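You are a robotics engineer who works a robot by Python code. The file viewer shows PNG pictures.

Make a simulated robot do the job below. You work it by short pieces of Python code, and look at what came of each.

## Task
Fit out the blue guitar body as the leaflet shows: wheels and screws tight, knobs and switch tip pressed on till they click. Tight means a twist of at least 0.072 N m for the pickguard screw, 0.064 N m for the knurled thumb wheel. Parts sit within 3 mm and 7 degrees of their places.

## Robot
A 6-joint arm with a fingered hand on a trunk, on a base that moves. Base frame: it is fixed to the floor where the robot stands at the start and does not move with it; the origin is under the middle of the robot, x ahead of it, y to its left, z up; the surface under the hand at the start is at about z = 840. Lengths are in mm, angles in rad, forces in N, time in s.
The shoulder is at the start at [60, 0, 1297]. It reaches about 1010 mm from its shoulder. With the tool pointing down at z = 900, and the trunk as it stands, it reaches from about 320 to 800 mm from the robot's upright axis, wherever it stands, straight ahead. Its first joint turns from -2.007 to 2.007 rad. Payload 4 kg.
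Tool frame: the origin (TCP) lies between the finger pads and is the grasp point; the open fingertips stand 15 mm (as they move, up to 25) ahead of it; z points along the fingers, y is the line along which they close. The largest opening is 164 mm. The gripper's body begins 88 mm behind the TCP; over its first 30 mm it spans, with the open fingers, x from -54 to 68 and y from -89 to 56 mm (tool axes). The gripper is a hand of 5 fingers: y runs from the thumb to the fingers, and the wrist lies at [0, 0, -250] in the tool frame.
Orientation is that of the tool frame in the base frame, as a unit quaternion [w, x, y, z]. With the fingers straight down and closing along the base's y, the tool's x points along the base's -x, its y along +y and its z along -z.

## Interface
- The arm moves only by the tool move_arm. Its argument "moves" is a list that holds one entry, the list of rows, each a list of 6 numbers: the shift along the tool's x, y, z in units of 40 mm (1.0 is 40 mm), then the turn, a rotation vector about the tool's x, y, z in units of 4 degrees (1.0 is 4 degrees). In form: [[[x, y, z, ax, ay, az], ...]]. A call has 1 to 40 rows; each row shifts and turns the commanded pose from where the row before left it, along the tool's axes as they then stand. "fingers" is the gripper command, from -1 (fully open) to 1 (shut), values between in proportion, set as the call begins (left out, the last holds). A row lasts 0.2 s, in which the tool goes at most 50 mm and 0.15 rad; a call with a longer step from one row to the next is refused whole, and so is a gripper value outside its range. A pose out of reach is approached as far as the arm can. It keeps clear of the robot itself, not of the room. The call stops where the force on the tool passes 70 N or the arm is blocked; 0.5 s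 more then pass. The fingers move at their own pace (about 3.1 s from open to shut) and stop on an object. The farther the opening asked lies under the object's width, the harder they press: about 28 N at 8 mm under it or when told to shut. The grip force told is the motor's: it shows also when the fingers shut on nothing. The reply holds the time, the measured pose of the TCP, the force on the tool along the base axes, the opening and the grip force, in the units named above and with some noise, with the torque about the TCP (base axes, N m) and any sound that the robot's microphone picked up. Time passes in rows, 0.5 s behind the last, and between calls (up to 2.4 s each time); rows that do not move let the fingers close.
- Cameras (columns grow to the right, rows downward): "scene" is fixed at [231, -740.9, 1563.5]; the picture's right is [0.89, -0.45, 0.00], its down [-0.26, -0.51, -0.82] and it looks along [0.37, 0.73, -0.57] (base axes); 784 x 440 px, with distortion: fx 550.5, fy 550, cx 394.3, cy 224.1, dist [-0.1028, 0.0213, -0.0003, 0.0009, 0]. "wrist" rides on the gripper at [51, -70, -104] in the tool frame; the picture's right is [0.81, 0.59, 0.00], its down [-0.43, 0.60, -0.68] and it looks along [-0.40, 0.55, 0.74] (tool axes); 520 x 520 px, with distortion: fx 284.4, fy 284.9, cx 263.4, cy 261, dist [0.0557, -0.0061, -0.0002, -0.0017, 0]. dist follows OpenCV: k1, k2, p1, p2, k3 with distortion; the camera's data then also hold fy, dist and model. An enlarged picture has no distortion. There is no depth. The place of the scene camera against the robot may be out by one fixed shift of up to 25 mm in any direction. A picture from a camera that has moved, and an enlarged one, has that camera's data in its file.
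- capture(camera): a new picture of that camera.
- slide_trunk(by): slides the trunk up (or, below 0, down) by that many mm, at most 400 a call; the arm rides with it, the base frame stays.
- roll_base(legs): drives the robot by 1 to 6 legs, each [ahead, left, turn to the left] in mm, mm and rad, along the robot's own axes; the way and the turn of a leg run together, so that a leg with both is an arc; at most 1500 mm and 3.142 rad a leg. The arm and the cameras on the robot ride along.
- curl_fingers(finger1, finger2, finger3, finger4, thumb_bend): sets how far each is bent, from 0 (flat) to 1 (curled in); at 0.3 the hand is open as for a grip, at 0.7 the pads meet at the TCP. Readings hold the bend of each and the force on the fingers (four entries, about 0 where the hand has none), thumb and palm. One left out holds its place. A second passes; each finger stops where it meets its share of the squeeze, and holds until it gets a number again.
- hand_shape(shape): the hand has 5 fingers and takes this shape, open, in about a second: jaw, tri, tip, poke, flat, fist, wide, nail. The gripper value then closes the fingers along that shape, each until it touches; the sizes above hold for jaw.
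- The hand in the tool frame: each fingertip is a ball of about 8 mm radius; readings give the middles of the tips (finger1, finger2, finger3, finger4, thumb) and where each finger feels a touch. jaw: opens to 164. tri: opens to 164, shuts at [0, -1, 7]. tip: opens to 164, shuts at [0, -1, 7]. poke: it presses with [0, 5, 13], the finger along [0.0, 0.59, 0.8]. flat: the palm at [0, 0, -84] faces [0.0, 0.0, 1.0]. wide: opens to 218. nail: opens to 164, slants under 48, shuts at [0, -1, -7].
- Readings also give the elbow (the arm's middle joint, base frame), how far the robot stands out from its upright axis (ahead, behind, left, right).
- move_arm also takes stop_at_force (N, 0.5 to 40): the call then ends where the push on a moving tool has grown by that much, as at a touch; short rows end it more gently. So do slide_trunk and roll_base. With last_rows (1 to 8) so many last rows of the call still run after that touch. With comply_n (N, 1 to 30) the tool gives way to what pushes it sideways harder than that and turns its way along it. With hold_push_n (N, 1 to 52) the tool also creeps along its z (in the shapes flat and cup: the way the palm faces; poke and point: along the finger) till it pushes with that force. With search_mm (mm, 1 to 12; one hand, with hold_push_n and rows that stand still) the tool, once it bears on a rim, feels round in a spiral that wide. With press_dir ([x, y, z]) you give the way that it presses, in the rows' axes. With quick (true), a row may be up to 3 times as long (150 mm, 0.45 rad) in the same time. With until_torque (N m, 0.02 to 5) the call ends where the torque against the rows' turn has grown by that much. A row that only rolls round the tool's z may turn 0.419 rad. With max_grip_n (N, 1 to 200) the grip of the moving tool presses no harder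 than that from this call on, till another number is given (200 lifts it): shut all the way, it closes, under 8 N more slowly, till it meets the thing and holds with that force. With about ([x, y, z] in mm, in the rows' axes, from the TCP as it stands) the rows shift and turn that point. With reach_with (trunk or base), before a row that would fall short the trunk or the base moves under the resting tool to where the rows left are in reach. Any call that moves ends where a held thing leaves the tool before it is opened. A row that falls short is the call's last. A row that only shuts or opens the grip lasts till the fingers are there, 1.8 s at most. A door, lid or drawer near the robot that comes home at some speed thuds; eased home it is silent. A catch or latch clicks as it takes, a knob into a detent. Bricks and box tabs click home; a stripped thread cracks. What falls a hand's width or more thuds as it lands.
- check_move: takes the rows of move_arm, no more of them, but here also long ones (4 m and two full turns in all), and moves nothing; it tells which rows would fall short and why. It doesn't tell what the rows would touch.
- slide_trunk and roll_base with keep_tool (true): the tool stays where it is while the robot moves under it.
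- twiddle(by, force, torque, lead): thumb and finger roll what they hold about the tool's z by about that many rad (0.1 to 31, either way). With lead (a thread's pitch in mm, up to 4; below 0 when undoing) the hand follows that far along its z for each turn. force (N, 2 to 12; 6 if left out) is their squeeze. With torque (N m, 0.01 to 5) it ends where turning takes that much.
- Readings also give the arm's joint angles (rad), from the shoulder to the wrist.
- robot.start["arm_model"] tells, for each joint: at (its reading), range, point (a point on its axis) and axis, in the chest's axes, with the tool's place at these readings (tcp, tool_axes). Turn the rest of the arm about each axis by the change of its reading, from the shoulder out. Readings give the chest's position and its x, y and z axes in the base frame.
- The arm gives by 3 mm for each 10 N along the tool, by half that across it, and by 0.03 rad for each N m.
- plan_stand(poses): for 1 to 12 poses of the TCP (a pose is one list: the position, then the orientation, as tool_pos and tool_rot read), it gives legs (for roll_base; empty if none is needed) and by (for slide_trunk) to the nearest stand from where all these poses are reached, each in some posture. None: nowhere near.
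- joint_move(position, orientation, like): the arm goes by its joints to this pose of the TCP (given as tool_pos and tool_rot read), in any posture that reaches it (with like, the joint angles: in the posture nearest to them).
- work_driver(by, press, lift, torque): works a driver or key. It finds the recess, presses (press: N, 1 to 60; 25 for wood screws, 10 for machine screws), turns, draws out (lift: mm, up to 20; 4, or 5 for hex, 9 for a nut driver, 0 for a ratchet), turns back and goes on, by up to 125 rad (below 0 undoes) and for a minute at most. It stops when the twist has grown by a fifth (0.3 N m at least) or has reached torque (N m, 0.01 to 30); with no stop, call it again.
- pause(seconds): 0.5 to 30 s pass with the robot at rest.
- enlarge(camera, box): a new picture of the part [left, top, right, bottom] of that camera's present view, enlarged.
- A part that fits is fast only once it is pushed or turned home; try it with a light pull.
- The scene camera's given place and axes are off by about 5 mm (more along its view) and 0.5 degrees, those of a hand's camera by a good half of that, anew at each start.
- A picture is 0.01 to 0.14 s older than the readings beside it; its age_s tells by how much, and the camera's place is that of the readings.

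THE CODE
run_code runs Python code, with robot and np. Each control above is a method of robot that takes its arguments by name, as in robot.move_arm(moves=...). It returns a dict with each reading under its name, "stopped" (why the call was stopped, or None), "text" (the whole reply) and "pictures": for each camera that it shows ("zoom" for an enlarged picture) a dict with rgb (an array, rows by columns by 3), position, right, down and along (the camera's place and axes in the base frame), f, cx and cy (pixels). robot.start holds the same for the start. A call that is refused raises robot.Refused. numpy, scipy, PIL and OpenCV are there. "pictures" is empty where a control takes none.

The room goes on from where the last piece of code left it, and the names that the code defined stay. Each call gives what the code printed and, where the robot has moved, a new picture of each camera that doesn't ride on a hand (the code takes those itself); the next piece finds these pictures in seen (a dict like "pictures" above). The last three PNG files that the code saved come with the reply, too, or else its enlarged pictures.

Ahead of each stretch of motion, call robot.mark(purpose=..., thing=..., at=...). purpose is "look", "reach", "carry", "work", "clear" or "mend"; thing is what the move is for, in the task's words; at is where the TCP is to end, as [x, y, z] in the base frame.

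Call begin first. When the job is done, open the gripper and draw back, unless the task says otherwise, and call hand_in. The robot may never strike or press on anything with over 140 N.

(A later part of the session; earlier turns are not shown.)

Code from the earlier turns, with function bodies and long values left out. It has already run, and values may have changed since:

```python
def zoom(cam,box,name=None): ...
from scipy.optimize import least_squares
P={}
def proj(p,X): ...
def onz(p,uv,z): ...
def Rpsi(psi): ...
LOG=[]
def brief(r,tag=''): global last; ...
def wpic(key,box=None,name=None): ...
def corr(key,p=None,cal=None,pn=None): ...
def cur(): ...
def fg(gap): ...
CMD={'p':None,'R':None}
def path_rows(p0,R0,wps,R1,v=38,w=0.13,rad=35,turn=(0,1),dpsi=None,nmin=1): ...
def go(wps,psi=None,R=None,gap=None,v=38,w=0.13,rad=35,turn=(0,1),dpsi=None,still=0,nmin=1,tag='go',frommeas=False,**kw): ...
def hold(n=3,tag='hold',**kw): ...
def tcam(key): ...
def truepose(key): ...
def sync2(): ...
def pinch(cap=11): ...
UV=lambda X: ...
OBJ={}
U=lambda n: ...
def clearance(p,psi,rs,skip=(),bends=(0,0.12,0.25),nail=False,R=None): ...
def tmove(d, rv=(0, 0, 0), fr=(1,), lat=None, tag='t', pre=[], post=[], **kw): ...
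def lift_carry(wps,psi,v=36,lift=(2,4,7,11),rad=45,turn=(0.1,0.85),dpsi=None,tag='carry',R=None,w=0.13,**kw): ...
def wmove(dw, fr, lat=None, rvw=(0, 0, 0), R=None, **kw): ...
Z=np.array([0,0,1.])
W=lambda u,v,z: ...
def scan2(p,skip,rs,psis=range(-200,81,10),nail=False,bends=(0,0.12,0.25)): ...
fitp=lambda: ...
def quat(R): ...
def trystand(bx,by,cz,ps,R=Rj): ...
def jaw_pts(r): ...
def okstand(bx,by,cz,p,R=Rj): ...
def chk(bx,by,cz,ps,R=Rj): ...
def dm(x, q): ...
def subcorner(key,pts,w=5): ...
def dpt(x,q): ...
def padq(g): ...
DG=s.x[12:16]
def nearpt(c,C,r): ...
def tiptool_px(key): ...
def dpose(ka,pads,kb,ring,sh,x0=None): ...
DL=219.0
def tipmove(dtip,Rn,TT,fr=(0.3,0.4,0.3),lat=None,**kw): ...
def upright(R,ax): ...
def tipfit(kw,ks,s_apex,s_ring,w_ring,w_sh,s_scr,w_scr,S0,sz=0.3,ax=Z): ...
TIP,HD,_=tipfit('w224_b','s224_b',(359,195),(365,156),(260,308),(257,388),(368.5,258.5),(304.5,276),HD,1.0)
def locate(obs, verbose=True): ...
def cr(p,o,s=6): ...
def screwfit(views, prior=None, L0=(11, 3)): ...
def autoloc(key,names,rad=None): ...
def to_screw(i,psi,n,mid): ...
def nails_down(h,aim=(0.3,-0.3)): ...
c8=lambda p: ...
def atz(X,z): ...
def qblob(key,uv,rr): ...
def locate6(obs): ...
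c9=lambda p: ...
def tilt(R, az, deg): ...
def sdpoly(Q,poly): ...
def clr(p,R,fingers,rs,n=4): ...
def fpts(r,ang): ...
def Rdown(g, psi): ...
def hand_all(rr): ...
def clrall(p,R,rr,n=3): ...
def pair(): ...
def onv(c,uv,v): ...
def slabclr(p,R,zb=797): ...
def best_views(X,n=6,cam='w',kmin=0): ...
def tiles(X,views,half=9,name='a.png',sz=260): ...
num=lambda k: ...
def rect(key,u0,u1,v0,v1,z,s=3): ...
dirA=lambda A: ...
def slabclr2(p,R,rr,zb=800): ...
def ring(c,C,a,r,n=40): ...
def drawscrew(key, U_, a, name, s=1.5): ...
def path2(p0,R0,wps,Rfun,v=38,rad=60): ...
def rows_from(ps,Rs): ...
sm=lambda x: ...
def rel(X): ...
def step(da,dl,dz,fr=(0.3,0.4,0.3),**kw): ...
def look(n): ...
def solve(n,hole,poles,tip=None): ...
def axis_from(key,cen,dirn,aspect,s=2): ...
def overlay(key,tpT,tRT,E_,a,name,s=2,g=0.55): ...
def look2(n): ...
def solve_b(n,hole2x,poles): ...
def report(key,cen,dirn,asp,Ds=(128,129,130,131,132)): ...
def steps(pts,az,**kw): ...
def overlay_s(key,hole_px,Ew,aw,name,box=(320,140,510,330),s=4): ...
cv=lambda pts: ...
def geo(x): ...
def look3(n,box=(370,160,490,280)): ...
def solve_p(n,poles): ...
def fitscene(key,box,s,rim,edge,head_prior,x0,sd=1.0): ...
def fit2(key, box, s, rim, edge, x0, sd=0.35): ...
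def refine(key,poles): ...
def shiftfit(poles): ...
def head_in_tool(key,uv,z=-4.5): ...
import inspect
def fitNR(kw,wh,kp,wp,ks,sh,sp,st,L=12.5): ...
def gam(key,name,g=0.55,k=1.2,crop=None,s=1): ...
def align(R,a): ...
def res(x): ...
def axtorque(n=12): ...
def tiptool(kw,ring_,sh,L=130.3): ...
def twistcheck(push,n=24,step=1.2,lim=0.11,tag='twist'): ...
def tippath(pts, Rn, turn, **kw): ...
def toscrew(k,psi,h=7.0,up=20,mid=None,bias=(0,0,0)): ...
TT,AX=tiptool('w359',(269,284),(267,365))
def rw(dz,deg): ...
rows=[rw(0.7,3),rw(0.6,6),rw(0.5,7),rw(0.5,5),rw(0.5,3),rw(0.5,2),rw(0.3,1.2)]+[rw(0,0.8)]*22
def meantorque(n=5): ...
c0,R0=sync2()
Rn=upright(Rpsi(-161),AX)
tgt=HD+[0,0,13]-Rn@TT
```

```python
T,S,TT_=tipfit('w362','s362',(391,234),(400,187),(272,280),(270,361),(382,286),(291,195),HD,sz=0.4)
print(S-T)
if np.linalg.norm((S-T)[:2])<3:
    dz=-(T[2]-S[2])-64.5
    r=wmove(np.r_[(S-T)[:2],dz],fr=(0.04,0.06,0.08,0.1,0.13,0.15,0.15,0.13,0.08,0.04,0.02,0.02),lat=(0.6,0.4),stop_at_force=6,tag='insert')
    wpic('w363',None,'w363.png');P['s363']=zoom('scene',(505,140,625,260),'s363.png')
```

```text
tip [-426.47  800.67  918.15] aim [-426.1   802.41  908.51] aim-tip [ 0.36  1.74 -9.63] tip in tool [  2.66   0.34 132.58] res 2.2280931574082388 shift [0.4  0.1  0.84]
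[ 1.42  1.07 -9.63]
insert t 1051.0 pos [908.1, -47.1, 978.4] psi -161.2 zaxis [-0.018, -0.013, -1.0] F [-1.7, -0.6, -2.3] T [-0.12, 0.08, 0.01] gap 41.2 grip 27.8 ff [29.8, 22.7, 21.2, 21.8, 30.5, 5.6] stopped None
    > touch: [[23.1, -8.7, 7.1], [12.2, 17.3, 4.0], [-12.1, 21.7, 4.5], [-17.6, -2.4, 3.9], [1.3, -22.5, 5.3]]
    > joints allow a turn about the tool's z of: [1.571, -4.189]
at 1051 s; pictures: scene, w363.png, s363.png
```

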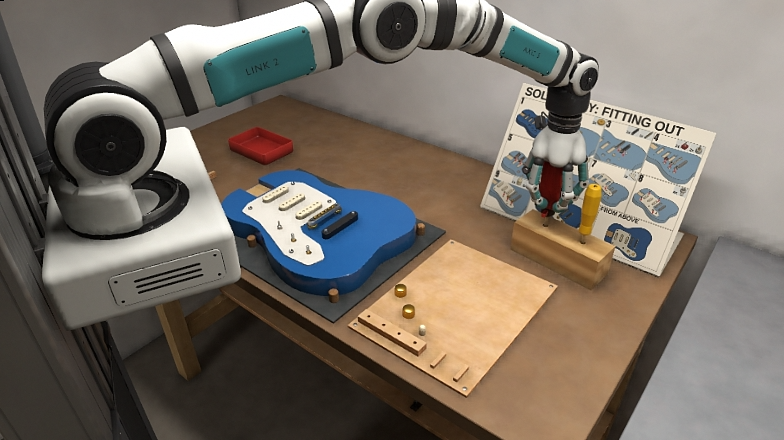

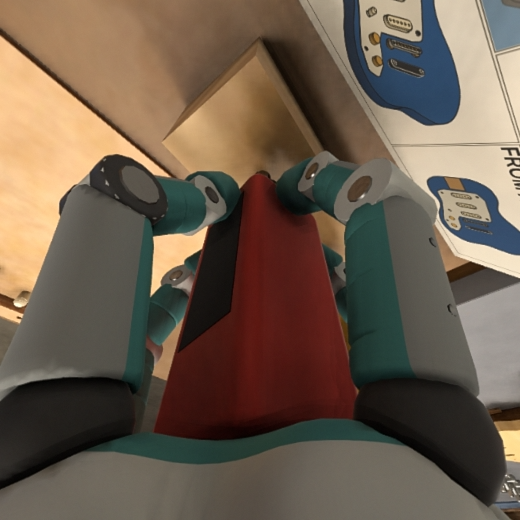

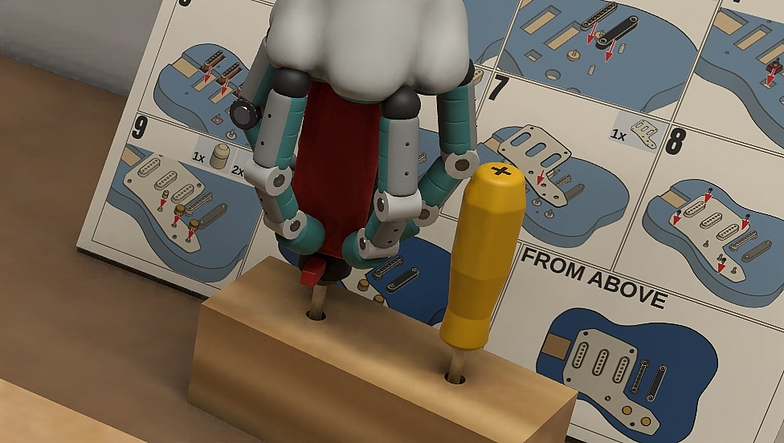

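```python
wpic('w363b',(150,150,370,370),'w363b.png')
P['s363b']=zoom('scene',(350,275,480,370),'s363b.png')
P['s363c']=zoom('scene',(488,165,545,225),'s363c.png')
```

```text
at 1051 s; pictures: w363b.png, s363b.png, s363c.png
```

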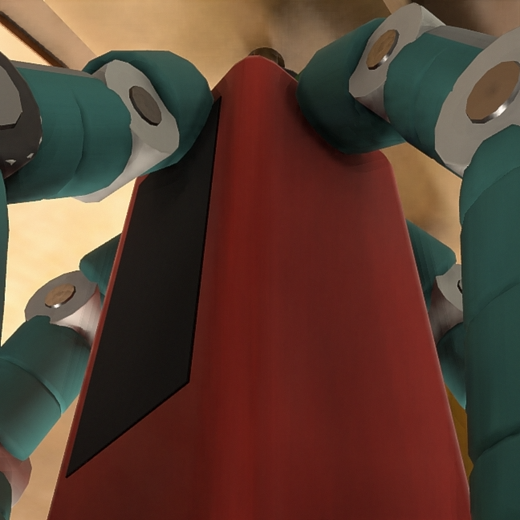

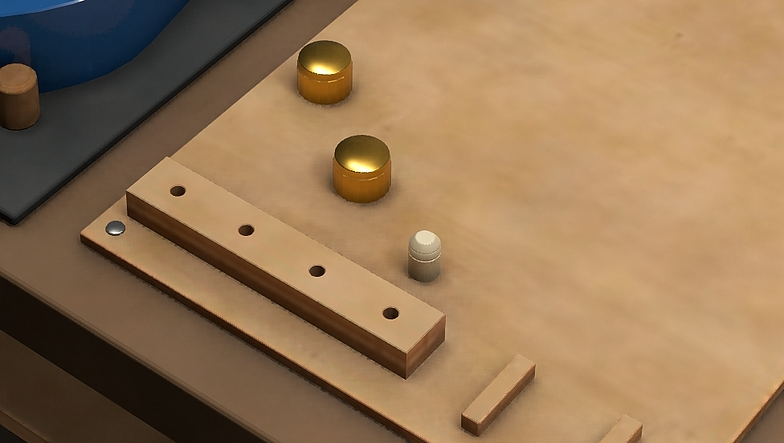

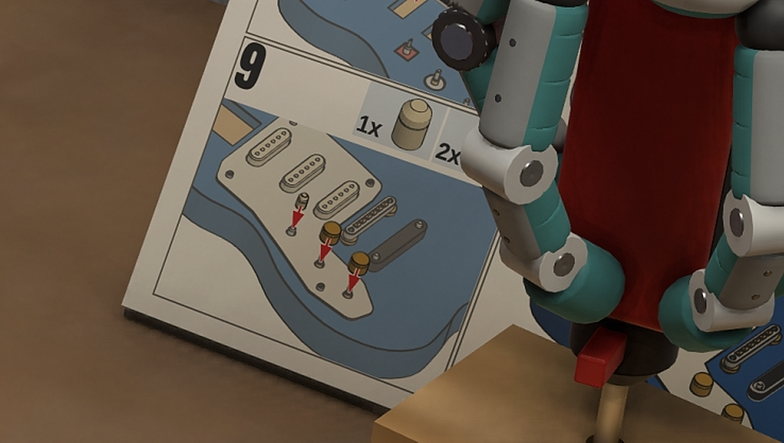

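```python
ta=tcam('w363b');Q=padq(DG)
def res(x): return np.r_[np.concatenate([proj(ta,dpt(x,Q[j]))-u for j,u in zip([0,2,3],[(220,97),(189,381),(67,477)])]),(x[2]+88.5)/0.3]
s=least_squares(res,[0,0,-88,0,0,0]);print(s.x,np.abs(s.fun).max(),'tip',dpt(s.x,(0,0,DL)))
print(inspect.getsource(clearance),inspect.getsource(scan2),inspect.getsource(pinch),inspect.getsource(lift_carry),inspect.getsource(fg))
print(OBJ if len(str(OBJ))<4000 else list(OBJ)[:50])
```

```text
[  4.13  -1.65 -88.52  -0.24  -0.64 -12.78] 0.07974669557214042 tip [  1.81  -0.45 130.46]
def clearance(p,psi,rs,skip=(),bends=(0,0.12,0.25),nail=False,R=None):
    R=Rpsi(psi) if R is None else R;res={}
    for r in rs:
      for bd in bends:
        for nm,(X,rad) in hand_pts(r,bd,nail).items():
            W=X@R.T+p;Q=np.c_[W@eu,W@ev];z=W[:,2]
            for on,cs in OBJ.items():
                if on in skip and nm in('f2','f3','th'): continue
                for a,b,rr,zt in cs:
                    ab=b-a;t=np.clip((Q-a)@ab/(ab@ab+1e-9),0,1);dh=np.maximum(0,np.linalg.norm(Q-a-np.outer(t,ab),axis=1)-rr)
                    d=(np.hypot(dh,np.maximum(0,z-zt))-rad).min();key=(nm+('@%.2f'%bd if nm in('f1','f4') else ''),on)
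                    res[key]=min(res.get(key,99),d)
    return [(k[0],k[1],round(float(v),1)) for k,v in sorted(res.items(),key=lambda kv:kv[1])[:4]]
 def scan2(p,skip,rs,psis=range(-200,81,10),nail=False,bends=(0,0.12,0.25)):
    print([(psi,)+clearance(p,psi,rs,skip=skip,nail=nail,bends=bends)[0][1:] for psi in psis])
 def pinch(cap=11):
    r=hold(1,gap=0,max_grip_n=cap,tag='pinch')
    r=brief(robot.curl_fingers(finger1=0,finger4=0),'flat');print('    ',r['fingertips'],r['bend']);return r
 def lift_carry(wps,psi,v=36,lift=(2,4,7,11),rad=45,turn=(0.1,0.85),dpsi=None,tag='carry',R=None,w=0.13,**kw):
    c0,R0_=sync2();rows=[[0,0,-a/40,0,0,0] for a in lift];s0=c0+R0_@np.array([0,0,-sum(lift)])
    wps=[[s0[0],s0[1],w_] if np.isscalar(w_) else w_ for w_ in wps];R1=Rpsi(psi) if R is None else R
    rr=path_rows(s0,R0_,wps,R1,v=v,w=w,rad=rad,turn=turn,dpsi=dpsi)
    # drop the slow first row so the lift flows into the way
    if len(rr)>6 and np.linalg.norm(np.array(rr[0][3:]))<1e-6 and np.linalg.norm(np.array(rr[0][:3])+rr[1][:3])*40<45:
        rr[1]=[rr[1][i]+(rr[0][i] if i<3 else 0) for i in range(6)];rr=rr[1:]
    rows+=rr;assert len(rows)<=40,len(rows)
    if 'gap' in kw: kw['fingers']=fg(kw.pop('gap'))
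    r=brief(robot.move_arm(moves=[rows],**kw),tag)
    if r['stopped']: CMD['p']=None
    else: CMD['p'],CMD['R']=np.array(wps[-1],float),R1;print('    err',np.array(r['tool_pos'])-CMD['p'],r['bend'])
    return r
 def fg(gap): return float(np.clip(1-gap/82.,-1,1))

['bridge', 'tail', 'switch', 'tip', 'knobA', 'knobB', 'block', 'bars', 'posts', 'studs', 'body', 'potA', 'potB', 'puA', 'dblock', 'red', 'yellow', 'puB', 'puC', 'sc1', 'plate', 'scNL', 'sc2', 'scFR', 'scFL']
at 1051 s; pictures: none, as the robot has not moved
```

```python
P['s364t']=zoom('scene',(410,320,434,340),'s364t.png')
P['s364k']=zoom('scene',(388,281,424,321),'s364k.png')
for k,v in OBJ.items(): print(k,[(np.round(a).tolist(),np.round(b).tolist(),rr,zt) for a,b,rr,zt in v][:4])
```

```text
bridge [([-38.0, 522.0], [-38.0, 596.0], 6.5, 911)]
tail [([-82.0, 519.0], [-82.0, 600.0], 9.3, 903)]
switch [([13.0, 477.0], [13.0, 477.0], 4.5, 897), ([13.0, 477.0], [13.0, 477.0], 2, 908.7)]
tip [([-371.0, 456.0], [-371.0, 456.0], 5.5, 862)]
knobA [([-278.0, 514.0], [-278.0, 514.0], 10.5, 863)]
knobB [([-324.0, 478.0], [-324.0, 478.0], 10.5, 863)]
block [([-270.0, 420.0], [-390.0, 420.0], 13, 858.6)]
bars [([-430.0, 403.0], [-430.0, 431.0], 5, 853), ([-475.0, 403.0], [-475.0, 431.0], 5, 853)]
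posts [([-38.0, 523.0], [-38.0, 523.0], 2.5, 912), ([-38.0, 597.0], [-38.0, 597.0], 2.5, 912), ([-38.0, 523.0], [-38.0, 523.0], 11, 899.4), ([-38.0, 597.0], [-38.0, 597.0], 11, 899.4)]
studs [([-82.0, 519.0], [-82.0, 519.0], 4, 906.5), ([-82.0, 600.0], [-82.0, 600.0], 4, 906.5)]
body [([-87.0, 695.0], [-122.0, 692.0], 30, 888.8), ([-122.0, 692.0], [-152.0, 675.0], 30, 888.8), ([-152.0, 675.0], [-171.0, 650.0], 30, 888.8), ([-171.0, 650.0], [-176.0, 628.0], 30, 888.8)]
potA [([-42.0, 466.0], [-42.0, 466.0], 3.2, 907.7), ([-42.0, 466.0], [-42.0, 466.0], 4.3, 895.5)]
potB [([-95.0, 456.0], [-95.0, 456.0], 3.2, 907.7), ([-95.0, 456.0], [-95.0, 456.0], 4.3, 895.5)]
puA [([10.0, 533.0], [10.0, 585.0], 10, 901.6)]
dblock [([-375.0, 778.0], [-555.0, 758.0], 5, np.float64(909.0911004457421)), ([-376.0, 788.0], [-556.0, 768.0], 5, np.float64(909.0911004457421)), ([-377.0, 798.0], [-557.0, 778.0], 5, np.float64(909.0911004457421)), ([-378.0, 807.0], [-559.0, 788.0], 5, np.float64(909.0911004457421))]
red [([-426.0, 801.0], [-426.0, 801.0], 30, 1060)]
yellow [([-511.0, 792.0], [-511.0, 792.0], 17, 1030)]
puB [([64.0, 533.0], [64.0, 585.0], 10, 901.6)]
puC [([118.0, 533.0], [118.0, 585.0], 10, 901)]
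sc1 [([-279.0, 420.0], [-279.0, 420.0], 4.5, 863.3)]
plate [([20.0, 500.0], [20.0, 600.0], 30, 891.3), ([70.0, 500.0], [70.0, 600.0], 30, 891.3), ([110.0, 500.0], [110.0, 600.0], 30, 891.3), ([-90.0, 455.0], [110.0, 500.0], 30, 891.3)]
scNL [([122.0, 487.0], [122.0, 487.0], 4.7, 900.5)]
sc2 [([-313.0, 420.0], [-313.0, 420.0], 4.5, 863.3)]
scFR [([3.0, 615.0], [3.0, 615.0], 4.7, 900.5)]
scFL [([126.0, 618.0], [126.0, 618.0], 4.7, 899.5)]
at 1051 s; pictures: s364t.png, s364k.png
```

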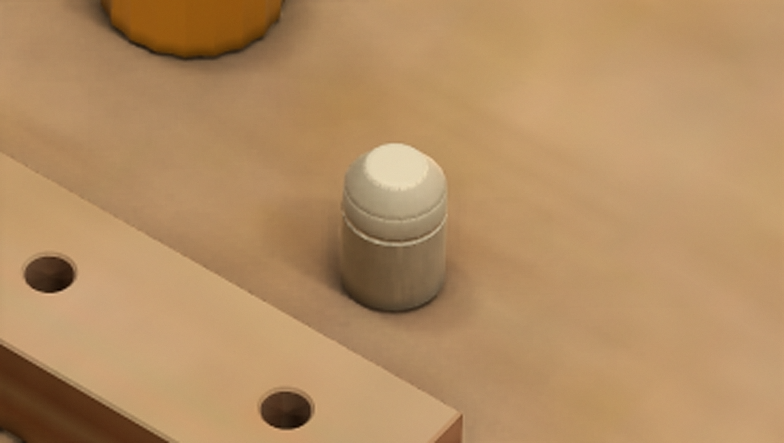

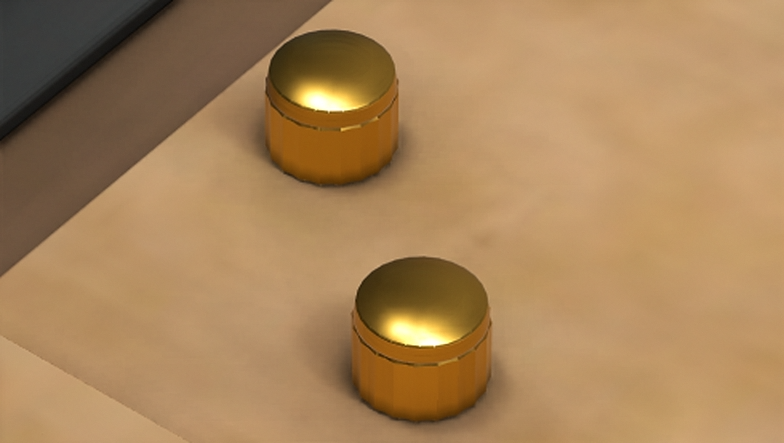

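```python
def cylfit(key,front,left,right,rings,z0=844.6):
    c=corr(key);F=onz(c,front,z0);d=np.array(c['position'])-F;d[2]=0;d/=np.linalg.norm(d)
    r=6
    for i in range(4):
        C=F-d*r;n=np.cross(Z,d);w=np.linalg.norm(proj(c,C+[0,0,5]+n)-proj(c,C+[0,0,5]));r=(right-left)/2/w
    zs=[]
    for y,rr in rings:
        zz=np.linspace(0,25,251);pp=proj(c,C+d*(r*rr)+np.outer(zz,Z));zs.append(zz[np.argmin(abs(pp[:,1]-y))])
    print(UV(C),'r %.2f'%r,zs,proj(c,C+[0,0,5]));return C,r
Ct,rt=cylfit('s364t',(393,311),340,447,[(243,1),(222,0.97),(166,0)])
Ca,ra=cylfit('s364k',(332,186),265,399,[(130,1),(112,0.97),(65,0)])
Cb,rb=cylfit('s364k',(422,422),351,493,[(366,1),(347,0.97),(297,0)])
for k in('sc1','sc2'): OBJ.pop(k,None)
for k in('scNL','scFR','scFL'): a,b,rr,zt=OBJ[k][0];OBJ[k]=[(a,b,4.7,896.2)]
OBJ['scNR']=[(np.array([-66.6,436.6]),)*2+(4.7,896.2)]
print('tip pick');scan2(Ct+[0,0,17.2],('tip',),(13.5,19),psis=range(-240,61,12))
print('tip place');scan2(W(12.9,477.4,914),('switch',),(13.5,18),psis=range(-210,111,12))
```

```text
[-370.85  455.75  844.6 ] r 6.26 [np.float64(11.200000000000001), np.float64(14.4), np.float64(17.3)] [395.28 241.6 ]
[-277.59  513.87  844.6 ] r 11.46 [np.float64(12.600000000000001), np.float64(16.400000000000002), np.float64(17.1)] [332.08 118.75]
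[-323.98  478.66  844.6 ] r 11.59 [np.float64(12.4), np.float64(16.3), np.float64(16.6)] [422.94 349.44]
tip pick
[(-240, 'block', -4.6), (-228, 'block', -6.2), (-216, 'block', -6.7), (-204, 'block', -8.0), (-192, 'block', -6.4), (-180, 'block', -5.0), (-168, 'block', -2.6), (-156, 'block', 0.4), (-144, 'block', 4.6), (-132, 'block', 5.2), (-120, 'knobA', -5.7), (-108, 'knobA', -4.5), (-96, 'block', -4.6), (-84, 'block', -6.2), (-72, 'block', -6.7), (-60, 'block', -8.0), (-48, 'block', -6.4), (-36, 'block', -5.0), (-24, 'block', -2.6), (-12, 'block', 0.4), (0, 'block', 4.6), (12, 'block', 5.2), (24, 'block', 1.1), (36, 'block', -2.2), (48, 'block', -4.6), (60, 'block', -6.2)]
tip place
[(-210, 'bridge', -7.0), (-198, 'bridge', -4.7), (-186, 'puA', 4.7), (-174, 'puA', 0.9), (-162, 'puA', 6.3), (-150, 'puB', 1.4), (-138, 'puB', 0.9), (-126, 'puB', 5.4), (-114, 'puC', 7.9), (-102, 'plate', 8.2), (-90, 'plate', 8.2), (-78, 'scNR', 7.2), (-66, 'potB', 7.1), (-54, 'potB', 3.1), (-42, 'plate', 8.2), (-30, 'tail', 0.5), (-18, 'tail', -0.4), (-6, 'tail', 6.6), (6, 'bridge', -7.0), (18, 'bridge', -4.7), (30, 'puA', 4.7), (42, 'puA', 0.9), (54, 'puA', 6.3), (66, 'puB', 1.4), (78, 'puB', 0.9), (90, 'potB', 3.1), (102, 'puC', 7.9)]
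at 1051 s; pictures: none, as the robot has not moved
```

```python
c0,R0=sync2()
e=W(-400,640,1085)
robot.mark(purpose='clear',thing='red electric screwdriver',at=[float(a) for a in e])
s0=c0+R0@np.array([0,0,0.8])
rows=[[0,0,0.8/40,0,0,0]]+[[0.]*6]*3+path_rows(s0,R0,[np.r_[c0[:2],1112],W(-415,735,1112),e],Rpsi(-150),v=36,rad=22,turn=(0.5,1))
r=brief(robot.move_arm(moves=[rows],fingers=fg(78)),'off');CMD['p']=None
P['s365']=zoom('scene',(505,140,625,260),'s365.png')
```

```text
off t 1055.7 pos [746.5, -90.4, 1084.8] psi -149.6 zaxis [0.007, 0.004, -1.0] F [-0.1, 1.0, 0.8] T [-0.05, -0.01, -0.01] gap 78.2 grip 0.1 ff [0.1, 0.0, 0.0, 0.0, 0.0, 0.0] stopped None
    > joints allow a turn about the tool's z of: [1.92, -4.014]
at 1056 s; pictures: scene, s365.png
```

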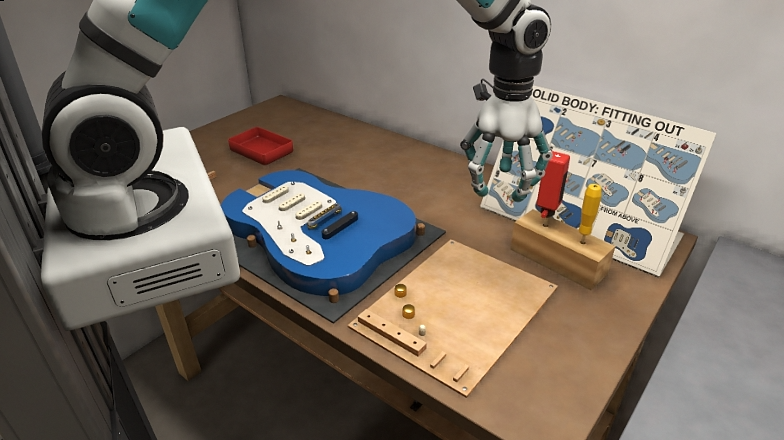

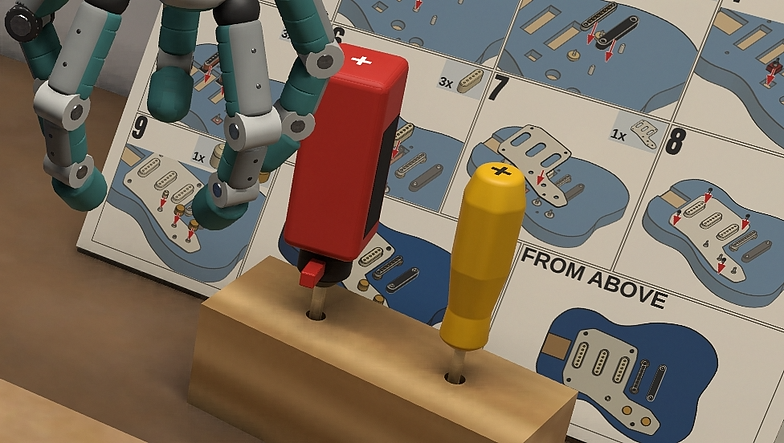

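```python
for tag,r_ in LOG:
    if tag in('pinch','flat') and r_['t']<510: print(tag,r_['t'],r_['tool_pos'][2],r_['shape'],r_['finger_gap'],r_['finger forces'],r_['fingertips'],[l for l in r_['text'].split('\n') if l.startswith('touch')])
robot.mark(purpose='reach',thing='switch tip',at=[float(a) for a in Ct+[0,0,18]])
brief(robot.hand_shape(shape='tip'),'shape');CMD['p']=None
r=go([Ct+[0,0,110],Ct+[0,0,45]],psi=-138,gap=22,rad=60,still=2,tag='over tip')
wpic('w366',(225,160,305,240),'w366.png');P['s366']=zoom('scene',(400,295,446,345),'s366.png');print(r['fingertips'])
```

```text
.7, 6.1], -, [0.6, -10.6, 6.3]]']
pinch 123.0 908.1 tip 18.2 [0.0, 4.1, 4.6, 0.0, 7.4, 0.1] [[108.3, -36.2, -7.8], [8.4, 13.3, 6.8], [-10.3, 14.6, 6.0], [-110.1, -35.9, -7.9], [-0.1, -14.7, 6.1]] ['touch: [-, [7.2, 7.5, 7.0], [-7.3, 11.0, 6.6], -, [-2.0, -10.5, 7.3]]']
flat 123.9 908.1 fingers 100.1 [0.1, 4.1, 4.7, 0.0, 8.1, 0.1] [[112.1, -37.0, -11.9], [8.4, 13.3, 6.8], [-10.3, 14.6, 6.0], [-111.2, -36.5, -10.7], [-0.1, -14.7, 6.1]] ['touch: [-, [5.7, 8.5, 6.7], [-6.8, 10.0, 7.2], -, [-0.7, -9.9, 6.8]]']
pinch 133.2 906.7 tip 15.5 [0.1, 4.2, 5.1, 0.0, 9.1, 0.0] [[105.0, -34.0, -3.3], [10.3, 14.1, 6.3], [-9.4, 13.2, 7.1], [-105.1, -33.9, -4.6], [0.0, -15.9, 6.4]] ['touch: [-, [5.2, 8.9, 5.7], [-6.1, 9.0, 6.7], -, [0.2, -10.6, 6.8]]']
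flat 134.2 906.7 fingers 95.0 [0.0, 4.0, 5.3, 0.0, 9.4, 0.1] [[107.4, -34.5, -5.8], [10.3, 14.1, 6.3], [-9.4, 13.2, 7.1], [-106.1, -35.5, -5.4], [0.0, -15.9, 6.4]] ['touch: [-, [4.6, 9.5, 5.9], [-6.3, 9.0, 7.1], -, [-0.2, -11.1, 7.0]]']
pinch 143.6 906.5 tip 16.4 [0.0, 6.9, 6.9, 0.1, 11.2, 0.0] [[104.1, -33.7, -4.1], [10.9, 13.0, 5.8], [-9.9, 12.4, 6.0], [-104.8, -33.9, -3.5], [0.1, -14.7, 6.1]] ['touch: [-, [6.3, 9.2, 5.5], [-5.7, 9.9, 6.0], -, [0.2, -10.1, 6.0]]']
flat 144.6 906.7 fingers 96.5 [0.1, 6.5, 6.7, 0.0, 11.2, 0.0] [[108.1, -35.2, -7.0], [10.9, 13.0, 5.8], [-9.9, 12.4, 6.0], [-108.0, -34.3, -5.6], [-0.1, -15.1, 7.0]] ['touch: [-, [6.6, 9.3, 6.3], [-4.5, 9.2, 6.1], -, [-0.5, -10.5, 6.8]]']
pinch 154.7 906.4 tip 18.3 [0.0, 3.9, 3.8, 0.0, 7.2, 0.0] [[108.9, -35.7, -6.9], [10.4, 14.1, 6.3], [-10.1, 12.5, 6.2], [-110.0, -35.7, -8.2], [-0.7, -16.5, 5.5]] ['touch: [-, [7.1, 9.4, 6.0], [-5.6, 9.7, 5.3], -, [-1.7, -10.0, 6.0]]']
flat 155.7 906.5 fingers 96.9 [0.0, 4.4, 4.0, 0.0, 8.3, 0.1] [[108.8, -34.8, -7.5], [10.4, 14.1, 6.3], [-10.1, 12.5, 6.2], [-111.4, -35.4, -9.5], [-0.7, -16.5, 5.5]] ['touch: [-, [6.9, 8.8, 6.0], [-5.3, 10.2, 6.0], -, [-1.0, -9.6, 5.3]]']
pinch 165.0 907.3 tip 18.3 [0.0, 5.0, 5.2, 0.1, 9.9, 0.0] [[108.9, -36.3, -8.0], [9.5, 12.9, 6.2], [-8.7, 12.8, 6.1], [-109.3, -35.5, -7.3], [0.2, -16.9, 6.3]] ['touch: [-, [6.7, 7.0, 5.0], [-6.8, 8.2, 5.9], -, [-0.2, -11.9, 5.9]]']
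flat 166.0 907.2 fingers 96.2 [0.1, 5.4, 5.5, 0.0, 11.7, 0.0] [[109.1, -35.0, -8.2], [9.5, 12.9, 6.2], [-8.7, 12.8, 6.1], [-109.5, -36.1, -9.1], [0.2, -16.9, 6.3]] ['touch: [-, [6.0, 8.3, 5.6], [-7.0, 7.9, 5.6], -, [0.7, -12.1, 6.1]]']
flat 228.1 891.8 fingers 94.3 [0.1, 3.9, 3.6, 0.1, 6.7, 0.0] [[106.6, -35.2, -6.3], [7.0, 9.8, -7.3], [-7.5, 11.2, -8.2], [-111.7, -35.8, -10.5], [-0.3, -13.8, -7.4]] ['touch: [-, [6.4, 5.4, -5.2], [-7.3, 5.0, -4.9], -, [-0.5, -8.7, -7.3]]']
flat 249.3 893.8 fingers 92.3 [0.1, 4.0, 3.6, 0.1, 6.1, 0.1] [[105.9, -34.1, -4.2], [6.5, 10.3, -6.9], [-6.6, 11.0, -8.0], [-104.7, -34.5, -4.0], [0.1, -14.1, -8.0]] ['touch: [-, [5.7, 5.2, -3.5], [-6.6, 5.1, -3.8], -, [0.2, -9.3, -4.0]]']
flat 267.8 889.1 fingers 100.1 [0.0, 3.1, 3.1, 1.8, 6.1, 0.0] [[112.7, -36.5, -11.2], [7.9, 10.5, -8.0], [-8.4, 10.4, -8.7], [-108.4, -34.9, -7.5], [0.1, -13.6, -9.0]] ['touch: [-, [7.7, 4.7, -7.9], [-7.8, 4.7, -8.4], [-108.2, -34.7, 0.1], [-0.3, -9.1, -8.7]]']
pinch 288.0 862.0 tip 14.8 [0.0, 1.1, 3.5, 0.0, 3.2, 0.0] [[112.7, -35.0, -10.8], [10.0, 15.0, 7.2], [-10.2, 13.7, 7.7], [-110.6, -35.5, -9.1], [0.8, -18.0, 8.1]] ['touch: [-, [10.1, 8.1, 7.1], [-9.7, 11.2, 13.1], -, [-0.3, -11.3, 9.4]]']
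flat 289.0 862.3 fingers 106.0 [0.0, 2.5, 3.0, 0.0, 5.5, 0.1] [[117.3, -37.4, -14.9], [9.9, 14.2, 6.6], [-9.9, 13.9, 6.0], [-113.6, -37.0, -11.2], [0.1, -17.1, 5.6]] ['touch: [-, [10.5, 7.4, 6.1], [-10.2, 7.6, 5.9], -, [0.0, -11.1, 5.4]]']
pinch 307.9 869.2 nail 0.4 [0.0, 3.5, 3.2, 0.0, 6.1, 0.0] [[98.0, -31.8, 1.6], [6.1, 6.8, -6.7], [-5.9, 7.0, -7.2], [-101.3, -32.8, -2.5], [-0.5, -6.4, -8.0]] ['touch: [-, [1.2, 3.2, -2.7], [-2.0, 3.3, -3.4], -, [0.4, -2.3, -4.2]]']
flat 308.8 869.3 fingers 89.9 [0.0, 3.3, 3.7, 0.0, 5.8, 0.0] [[102.5, -33.1, -0.9], [6.1, 6.8, -6.7], [-5.9, 7.0, -7.2], [-104.3, -32.6, -3.2], [-0.5, -6.4, -8.0]] ['touch: [-, [-0.5, 2.7, -3.5], [-1.8, 3.0, -3.6], -, [0.3, -2.0, -5.6]]']
pinch 337.4 861.8 tip 19.3 [0.1, 5.1, 5.1, 0.0, 9.9, 0.1] [[103.6, -34.0, -3.7], [10.4, 14.8, 6.1], [-9.7, 13.3, 6.4], [-102.2, -32.4, -0.8], [-0.2, -16.7, 6.1]] ['touch: [-, [9.5, 9.3, 6.1], [-9.4, 9.2, 7.0], -, [-0.3, -10.4, 6.0]]']
flat 338.4 861.9 fingers 94.4 [0.0, 5.3, 5.1, 0.0, 10.2, 0.1] [[107.9, -35.1, -7.2], [9.3, 14.3, 6.2], [-9.7, 13.3, 6.4], [-101.6, -32.8, -1.8], [-0.2, -16.7, 6.1]] ['touch: [-, [8.8, 9.3, 6.0], [-9.7, 8.6, 5.6], -, [0.4, -11.0, 5.9]]']
pinch 360.9 878.3 tip 1.9 [0.0, 4.0, 4.3, 0.0, 6.7, 0.1] [[93.1, -29.9, 2.8], [5.8, 7.5, 7.0], [-7.3, 8.6, 6.0], [-98.7, -32.2, 0.6], [0.2, -6.8, 5.3]] ['touch: [-, [1.2, 3.1, 7.0], [-3.8, 4.6, 6.4], -, [-1.2, -1.8, 5.8]]']
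pinch 376.6 881.8 tip 1.1 [0.2, 4.3, 4.5, 0.1, 6.8, 0.0] [[107.0, -35.5, -5.2], [5.6, 7.2, 6.5], [-6.2, 8.3, 5.7], [-110.4, -35.6, -8.5], [0.3, -8.5, 7.3]] ['touch: [-, [1.2, 3.4, 7.6], [-3.4, 3.0, 5.7], -, [0.3, -1.8, 6.1]]']
pinch 392.6 871.5 tip 13.7 [0.1, 5.0, 4.5, 0.0, 9.3, 0.1] [[102.6, -33.9, -2.1], [8.6, 11.8, 6.3], [-7.5, 12.1, 5.8], [-102.8, -32.8, -4.0], [0.6, -13.8, 6.0]] ['touch: [-, [7.8, 5.4, 5.1], [-7.6, 5.6, 6.0], -, [0.5, -8.2, 6.2]]']
flat 393.6 871.6 fingers 85.9 [0.1, 5.0, 4.7, 0.1, 9.5, 0.0] [[98.9, -32.0, 0.5], [8.6, 11.8, 6.3], [-7.5, 12.1, 5.8], [-105.4, -33.8, -5.4], [0.6, -13.8, 6.0]] ['touch: [-, [8.2, 5.9, 6.2], [-7.8, 5.8, 6.0], -, [0.5, -9.2, 6.7]]']
pinch 407.8 870.7 tip 15.0 [0.0, 5.0, 4.3, 0.0, 9.2, 0.0] [[107.3, -34.1, -5.8], [7.7, 12.2, 5.4], [-8.1, 11.9, 6.5], [-107.0, -34.7, -6.0], [-0.2, -13.6, 5.8]] ['touch: [-, [8.1, 6.0, 5.6], [-7.9, 5.5, 6.2], -, [-0.2, -8.1, 5.7]]']
pinch 424.6 870.5 tip 13.6 [0.1, 3.7, 4.2, 0.0, 7.9, 0.1] [[107.3, -35.0, -6.1], [7.8, 12.4, 7.0], [-8.1, 11.7, 6.0], [-109.5, -35.1, -7.5], [0.4, -14.0, 6.3]] ['touch: [-, [8.7, 6.9, 6.1], [-7.8, 6.4, 5.3], -, [0.3, -8.4, 5.3]]']
flat 425.6 870.7 fingers 88.3 [0.0, 4.5, 5.3, 0.0, 9.7, 0.0] [[101.4, -33.0, -0.1], [7.8, 12.4, 7.0], [-8.1, 11.7, 6.0], [-109.8, -35.7, -8.7], [0.1, -14.0, 5.8]] ['touch: [-, [7.7, 5.5, 6.6], [-8.3, 5.5, 7.2], -, [0.0, -9.0, 5.2]]']
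pinch 442.5 870.3 tip 20.3 [0.2, 2.5, 2.9, 0.0, 5.3, 0.1] [[111.4, -35.9, -8.8], [10.3, 14.7, 5.4], [-10.3, 15.7, 5.2], [-109.9, -35.9, -8.3], [-0.1, -17.5, 6.0]] ['touch: [[112.3, -28.5, -10.3], [12.0, 8.9, 5.5], [-10.0, 8.3, 5.9], -, [-0.3, -11.9, 6.8]]']
pinch 459.7 869.4 tip 19.7 [0.0, 3.8, 3.7, 0.0, 7.6, 0.1] [[106.8, -35.1, -5.4], [9.3, 15.8, 7.2], [-9.7, 13.8, 6.1], [-108.2, -33.9, -7.0], [-0.1, -17.5, 6.0]] ['touch: [-, [9.5, 9.0, 7.3], [-9.6, 7.7, 6.0], -, [0.1, -11.6, 5.4]]']
pinch 477.7 868.3 tip 20.4 [0.0, 3.6, 3.1, 0.0, 6.8, 0.1] [[108.5, -35.0, -6.5], [10.2, 13.8, 5.8], [-9.1, 14.6, 6.0], [-104.8, -34.6, -4.4], [-0.5, -17.7, 6.1]] ['touch: [-, [10.4, 7.9, 6.4], [-8.8, 7.7, 6.2], -, [0.2, -12.1, 5.7]]']
pinch 498.3 861.3 tip 132.7 [0.1, 4.2, 4.8, 0.0, 8.7, 0.0] [[102.6, -33.7, -0.7], [42.1, 58.9, 7.0], [-41.8, 59.4, 6.7], [-100.3, -32.7, -0.7], [0.0, -74.0, 7.3]] ['touch: [-, [41.9, 53.7, 5.0], [-42.2, 53.9, 5.1], -, [0.8, -69.1, 5.7]]']
flat 499.2 861.2 fingers 94.6 [0.1, 4.5, 4.8, 0.1, 9.0, 0.1] [[101.6, -32.9, -0.6], [42.1, 58.9, 7.0], [-41.8, 59.4, 6.7], [-103.6, -34.1, -5.0], [0.0, -74.0, 7.3]] ['touch: [-, [43.1, 54.5, 4.9], [-42.3, 53.6, 5.1], -, [0.2, -68.8, 4.3]]']
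shape t 1056.6 pos [746.4, -90.2, 1084.9] psi -149.7 zaxis [0.005, 0.003, -1.0] F [-0.3, 0.1, 0.2] T [-0.01, -0.01, 0.02] gap 160.9 grip 0.1 ff [0.0, 0.0, 0.0, 0.0, 0.0, 0.0] stopped None
over tip t 1060.3 pos [573.2, -142.0, 888.4] psi -138.2 zaxis [-0.002, -0.001, -1.0] F [0.4, -0.6, 0.6] T [-0.02, 0.02, 0.0] gap 21.9 grip 0.1 ff [0.0, 0.0, 0.0, 0.0, 0.0, 0.1] stopped None
    > mean force: [0.05, -0.19, -0.13]
    > joints allow a turn about the tool's z of: [2.269, -3.665]
    err [ 3.17  0.5  -1.2 ]
[[113.2, -37.5, -11.0], [11.4, 14.7, 7.5], [-11.2, 15.7, 7.1], [-111.9, -36.1, -10.9], [-0.1, -18.7, 5.2]]
at 1060 s; pictures: scene, w366.png, s366.png
```

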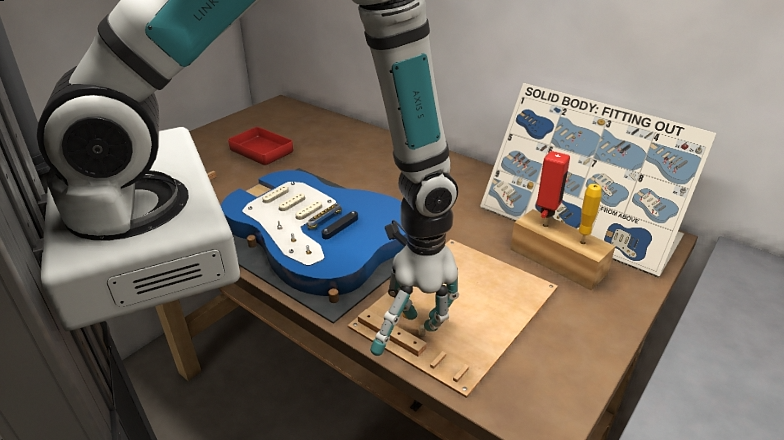

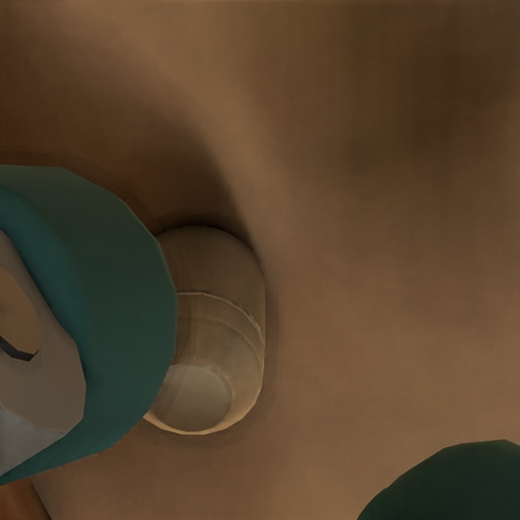

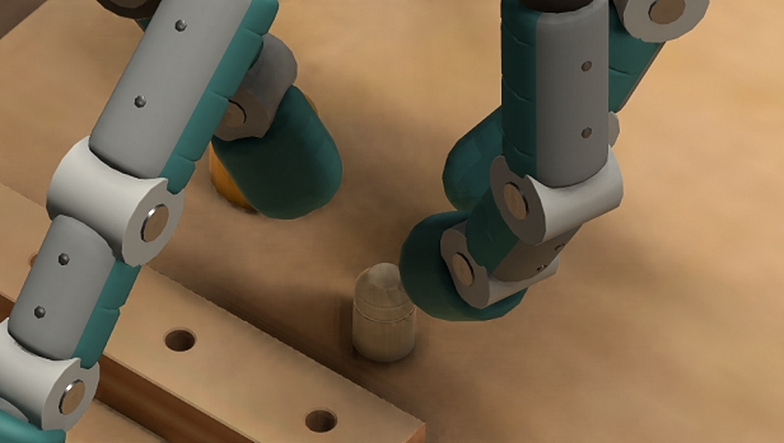

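```python
Tt=Ct+[0,0,17.3]
tp,tR=locate([('w366',(194,398),Tt),('w366',(200,225),nearpt(corr('w366'),Ct,6.2))])
print(tR.T@(Tt-tp),UV(truepose('w366')[0]),UV(cur()[0]))
for z in(24,25,26,27):print(head_in_tool('w366',(194,398),z))
```

```text
true TCP [-368.75  458.23  887.39] shift [ 0.22  0.52 -0.66] res 0.23
[-2.89  1.27 25.51] [-369.13  457.81  888.05] [-371.74  458.84  888.4 ]
[-2.23  0.65 24.  ]
[-2.67  1.18 25.  ]
[-3.11  1.72 26.  ]
[-3.54  2.25 27.  ]
at 1060 s; pictures: none, as the robot has not moved
```

```python
r=tmove((-2.6,1.1,25.6),fr=(0.1,0.2,0.25,0.2,0.12,0.08,0.05),lat=(0.5,0.5),stop_at_force=3,tag='down')
wpic('w367',(215,190,315,290),'w367.png');P['s367']=zoom('scene',(400,305,446,345),'s367.png')
tp,tR=truepose('w367');print(UV(tp),proj(tcam('w367'),[0,0,0]))
```

```text
down t 1062.0 pos [570.8, -146.0, 863.3] psi -138.2 zaxis [-0.002, -0.001, -1.0] F [-0.4, -0.1, 0.1] T [0.01, 0.0, 0.0] gap 23.0 grip 0.1 ff [0.0, 0.1, 0.0, 0.0, 0.0, 0.0] stopped None
    > joints allow a turn about the tool's z of: [2.269, -3.665]
[-373.06  454.93  861.87] [215.06 298.03]
at 1062 s; pictures: scene, w367.png, s367.png
```

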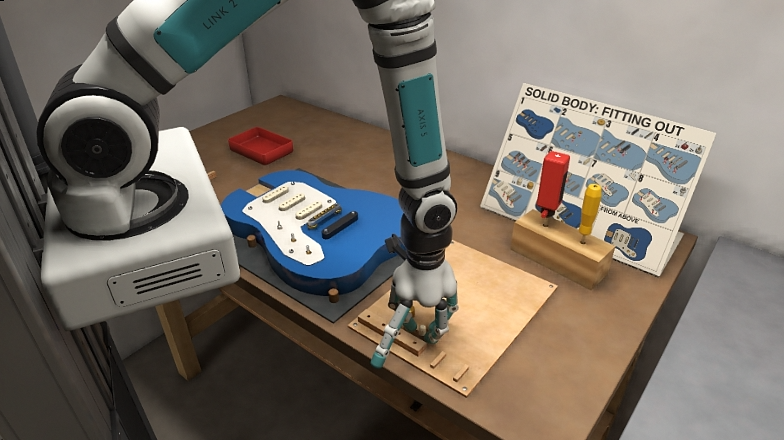

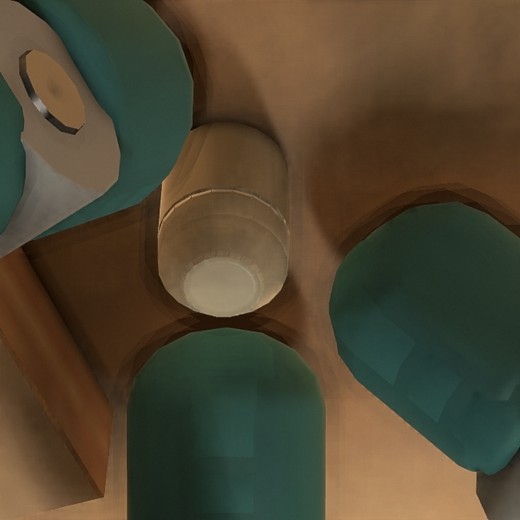

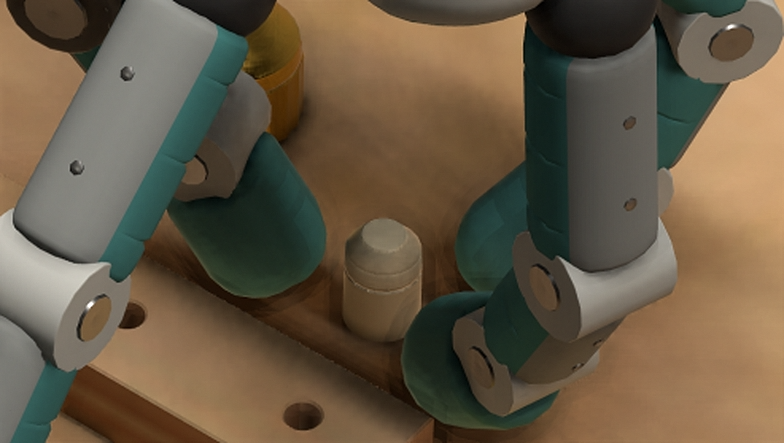

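```python
r=tmove((0.6,-0.4,1.2),fr=(1,),post=[[0.]*6]*6,gap=0,max_grip_n=12,tag='pinch')
print(r['fingertips'],r['bend'])
wpic('w368',(215,190,315,290),'w368.png');P['s368']=zoom('scene',(400,305,446,345),'s368.png')
```

```text
pinch t 1063.9 pos [571.0, -144.0, 863.0] psi -138.2 zaxis [-0.002, -0.001, -1.0] F [-0.3, -0.4, 0.4] T [-0.01, 0.01, 0.0] gap 8.8 grip 12.1 ff [0.1, 6.5, 6.1, 0.1, 10.0, 0.1] stopped None
    > mean force: [0.06, -0.09, 0.2]
    > touch: [-, [2.6, 4.7, 5.0], [-3.2, 5.6, 4.7], -, [0.1, -6.5, 4.9]]
    > joints allow a turn about the tool's z of: [2.269, -3.665]
[[97.5, -32.5, 0.8], [7.7, 9.3, 6.2], [-7.5, 8.7, 6.6], [-98.5, -32.1, -0.1], [-0.6, -10.6, 6.1]] [0.2, 0.69, 0.69, 0.19, 0.67]
at 1064 s; pictures: scene, w368.png, s368.png
```

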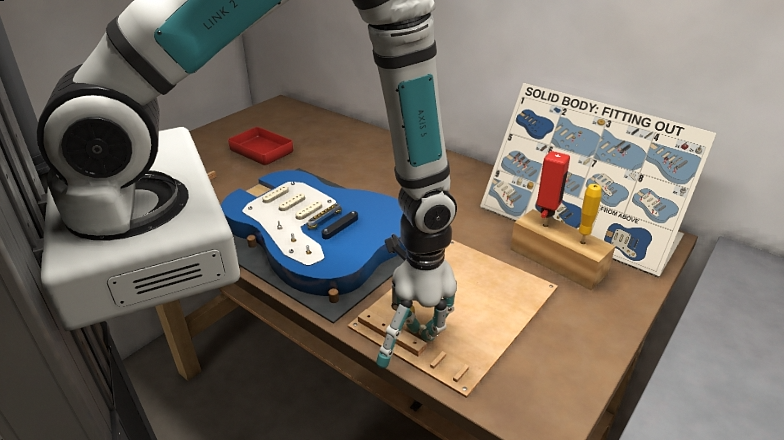

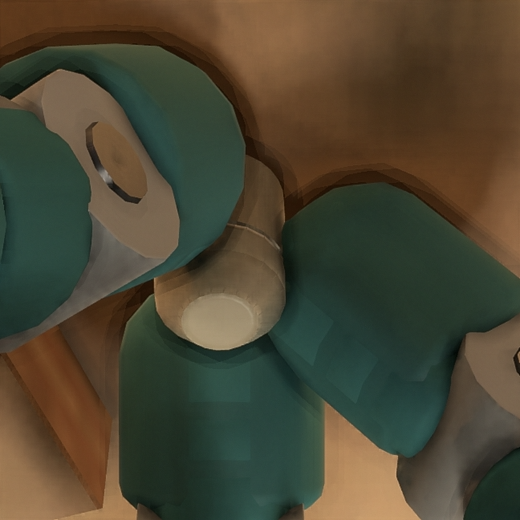

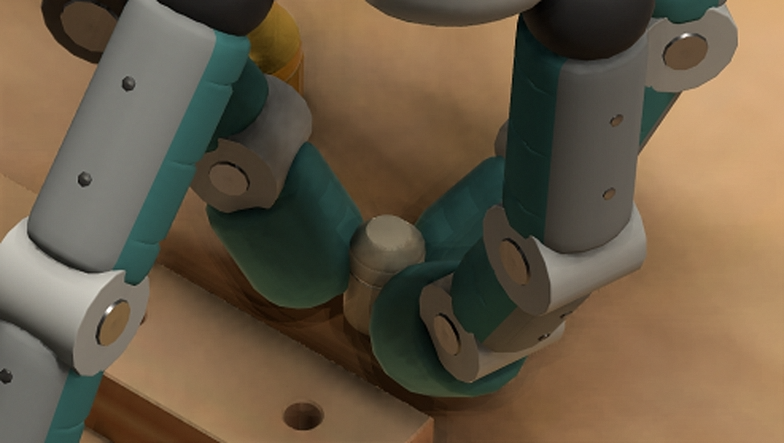

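```python
SW=W(12.9,477.4,908.4)
robot.mark(purpose='carry',thing='switch tip',at=[float(a) for a in SW+[0,0,8]])
r=lift_carry([945,W(-170,490,952),SW+[0,0,42],SW+[0,0,25]],-104,rad=30,tag='carry tip')
r=hold(1)
wpic('w369',(215,160,315,290),'w369.png');P['s369']=zoom('scene',(266,205,296,235),'s369.png');wpic('w369f',None,'w369f.png')
```

```text
carry tip t 1067.9 pos [427.0, 212.4, 933.7] psi -104.0 zaxis [-0.002, -0.001, -1.0] F [0.8, 0.0, 0.4] T [-0.05, 0.02, -0.01] gap 8.9 grip 12.4 ff [0.0, 6.6, 6.5, 0.1, 9.9, 0.1] stopped None
    > touch: [-, [3.3, 4.7, 4.7], [-2.5, 5.5, 5.6], -, [0.0, -6.6, 5.8]]
    > joints allow a turn about the tool's z of: [1.92, -4.189]
    err [ 0.15 -1.79  0.3 ] [0.26, 0.69, 0.69, 0.27, 0.67]
hold t 1068.2 pos [426.5, 212.4, 934.0] psi -103.8 zaxis [0.0, 0.003, -1.0] F [-0.6, 0.2, 1.5] T [-0.01, 0.01, 0.0] gap 8.9 grip 11.9 ff [0.0, 6.6, 6.5, 0.0, 9.8, 0.1] stopped None
    > mean force: [-0.48, -0.13, 0.68]
    > touch: [-, [3.2, 4.5, 4.8], [-2.4, 4.8, 5.2], -, [0.3, -6.6, 5.4]]
    > joints allow a turn about the tool's z of: [1.92, -4.189]
at 1068 s; pictures: scene, w369.png, s369.png, w369f.png
```

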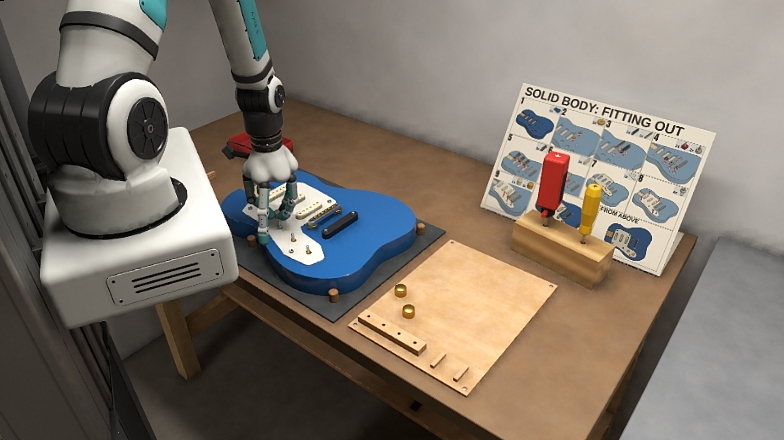

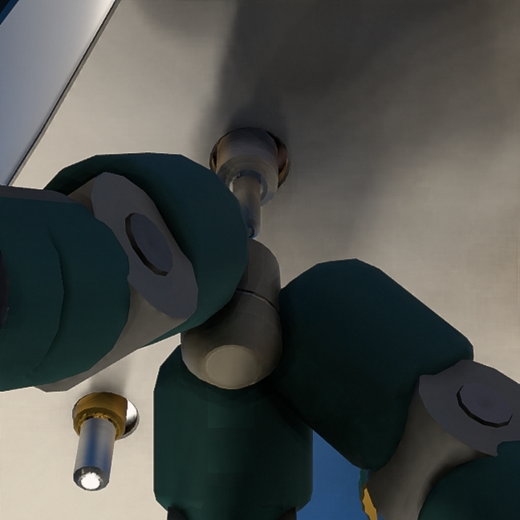

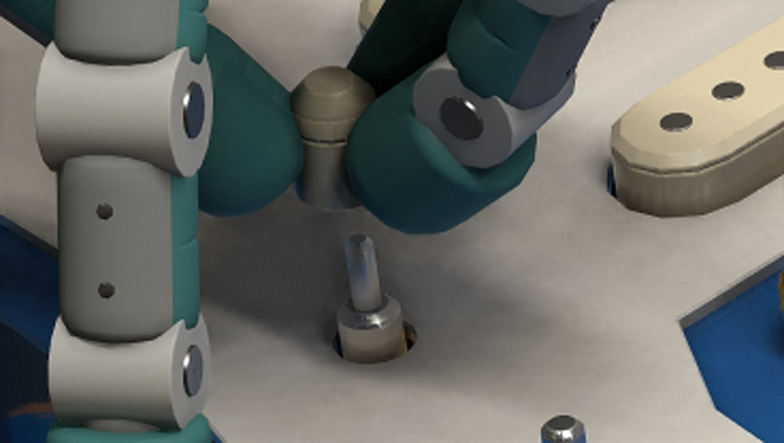

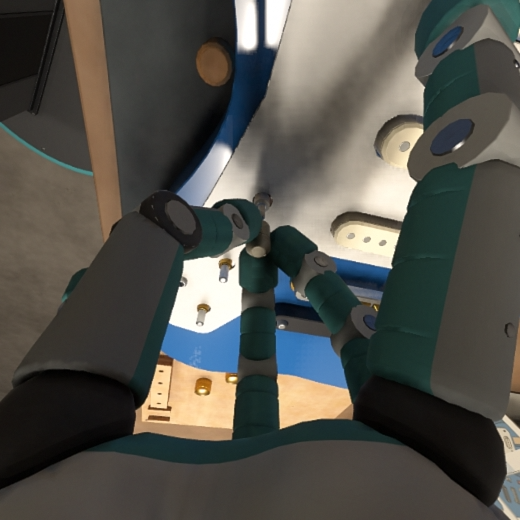

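```python
wpic('w369b',(236,192,290,262),None)
gam('w369b','w369b.png',g=0.6,k=1.35,s=1.6)
gam('s369','s369b.png',g=0.7,k=1.2,crop=(250,40,450,370),s=3)
print(P['w369b']['rgb'].shape)
```

```text
(520, 520, 3)
at 1068 s; pictures: w369b.png, s369b.png
```

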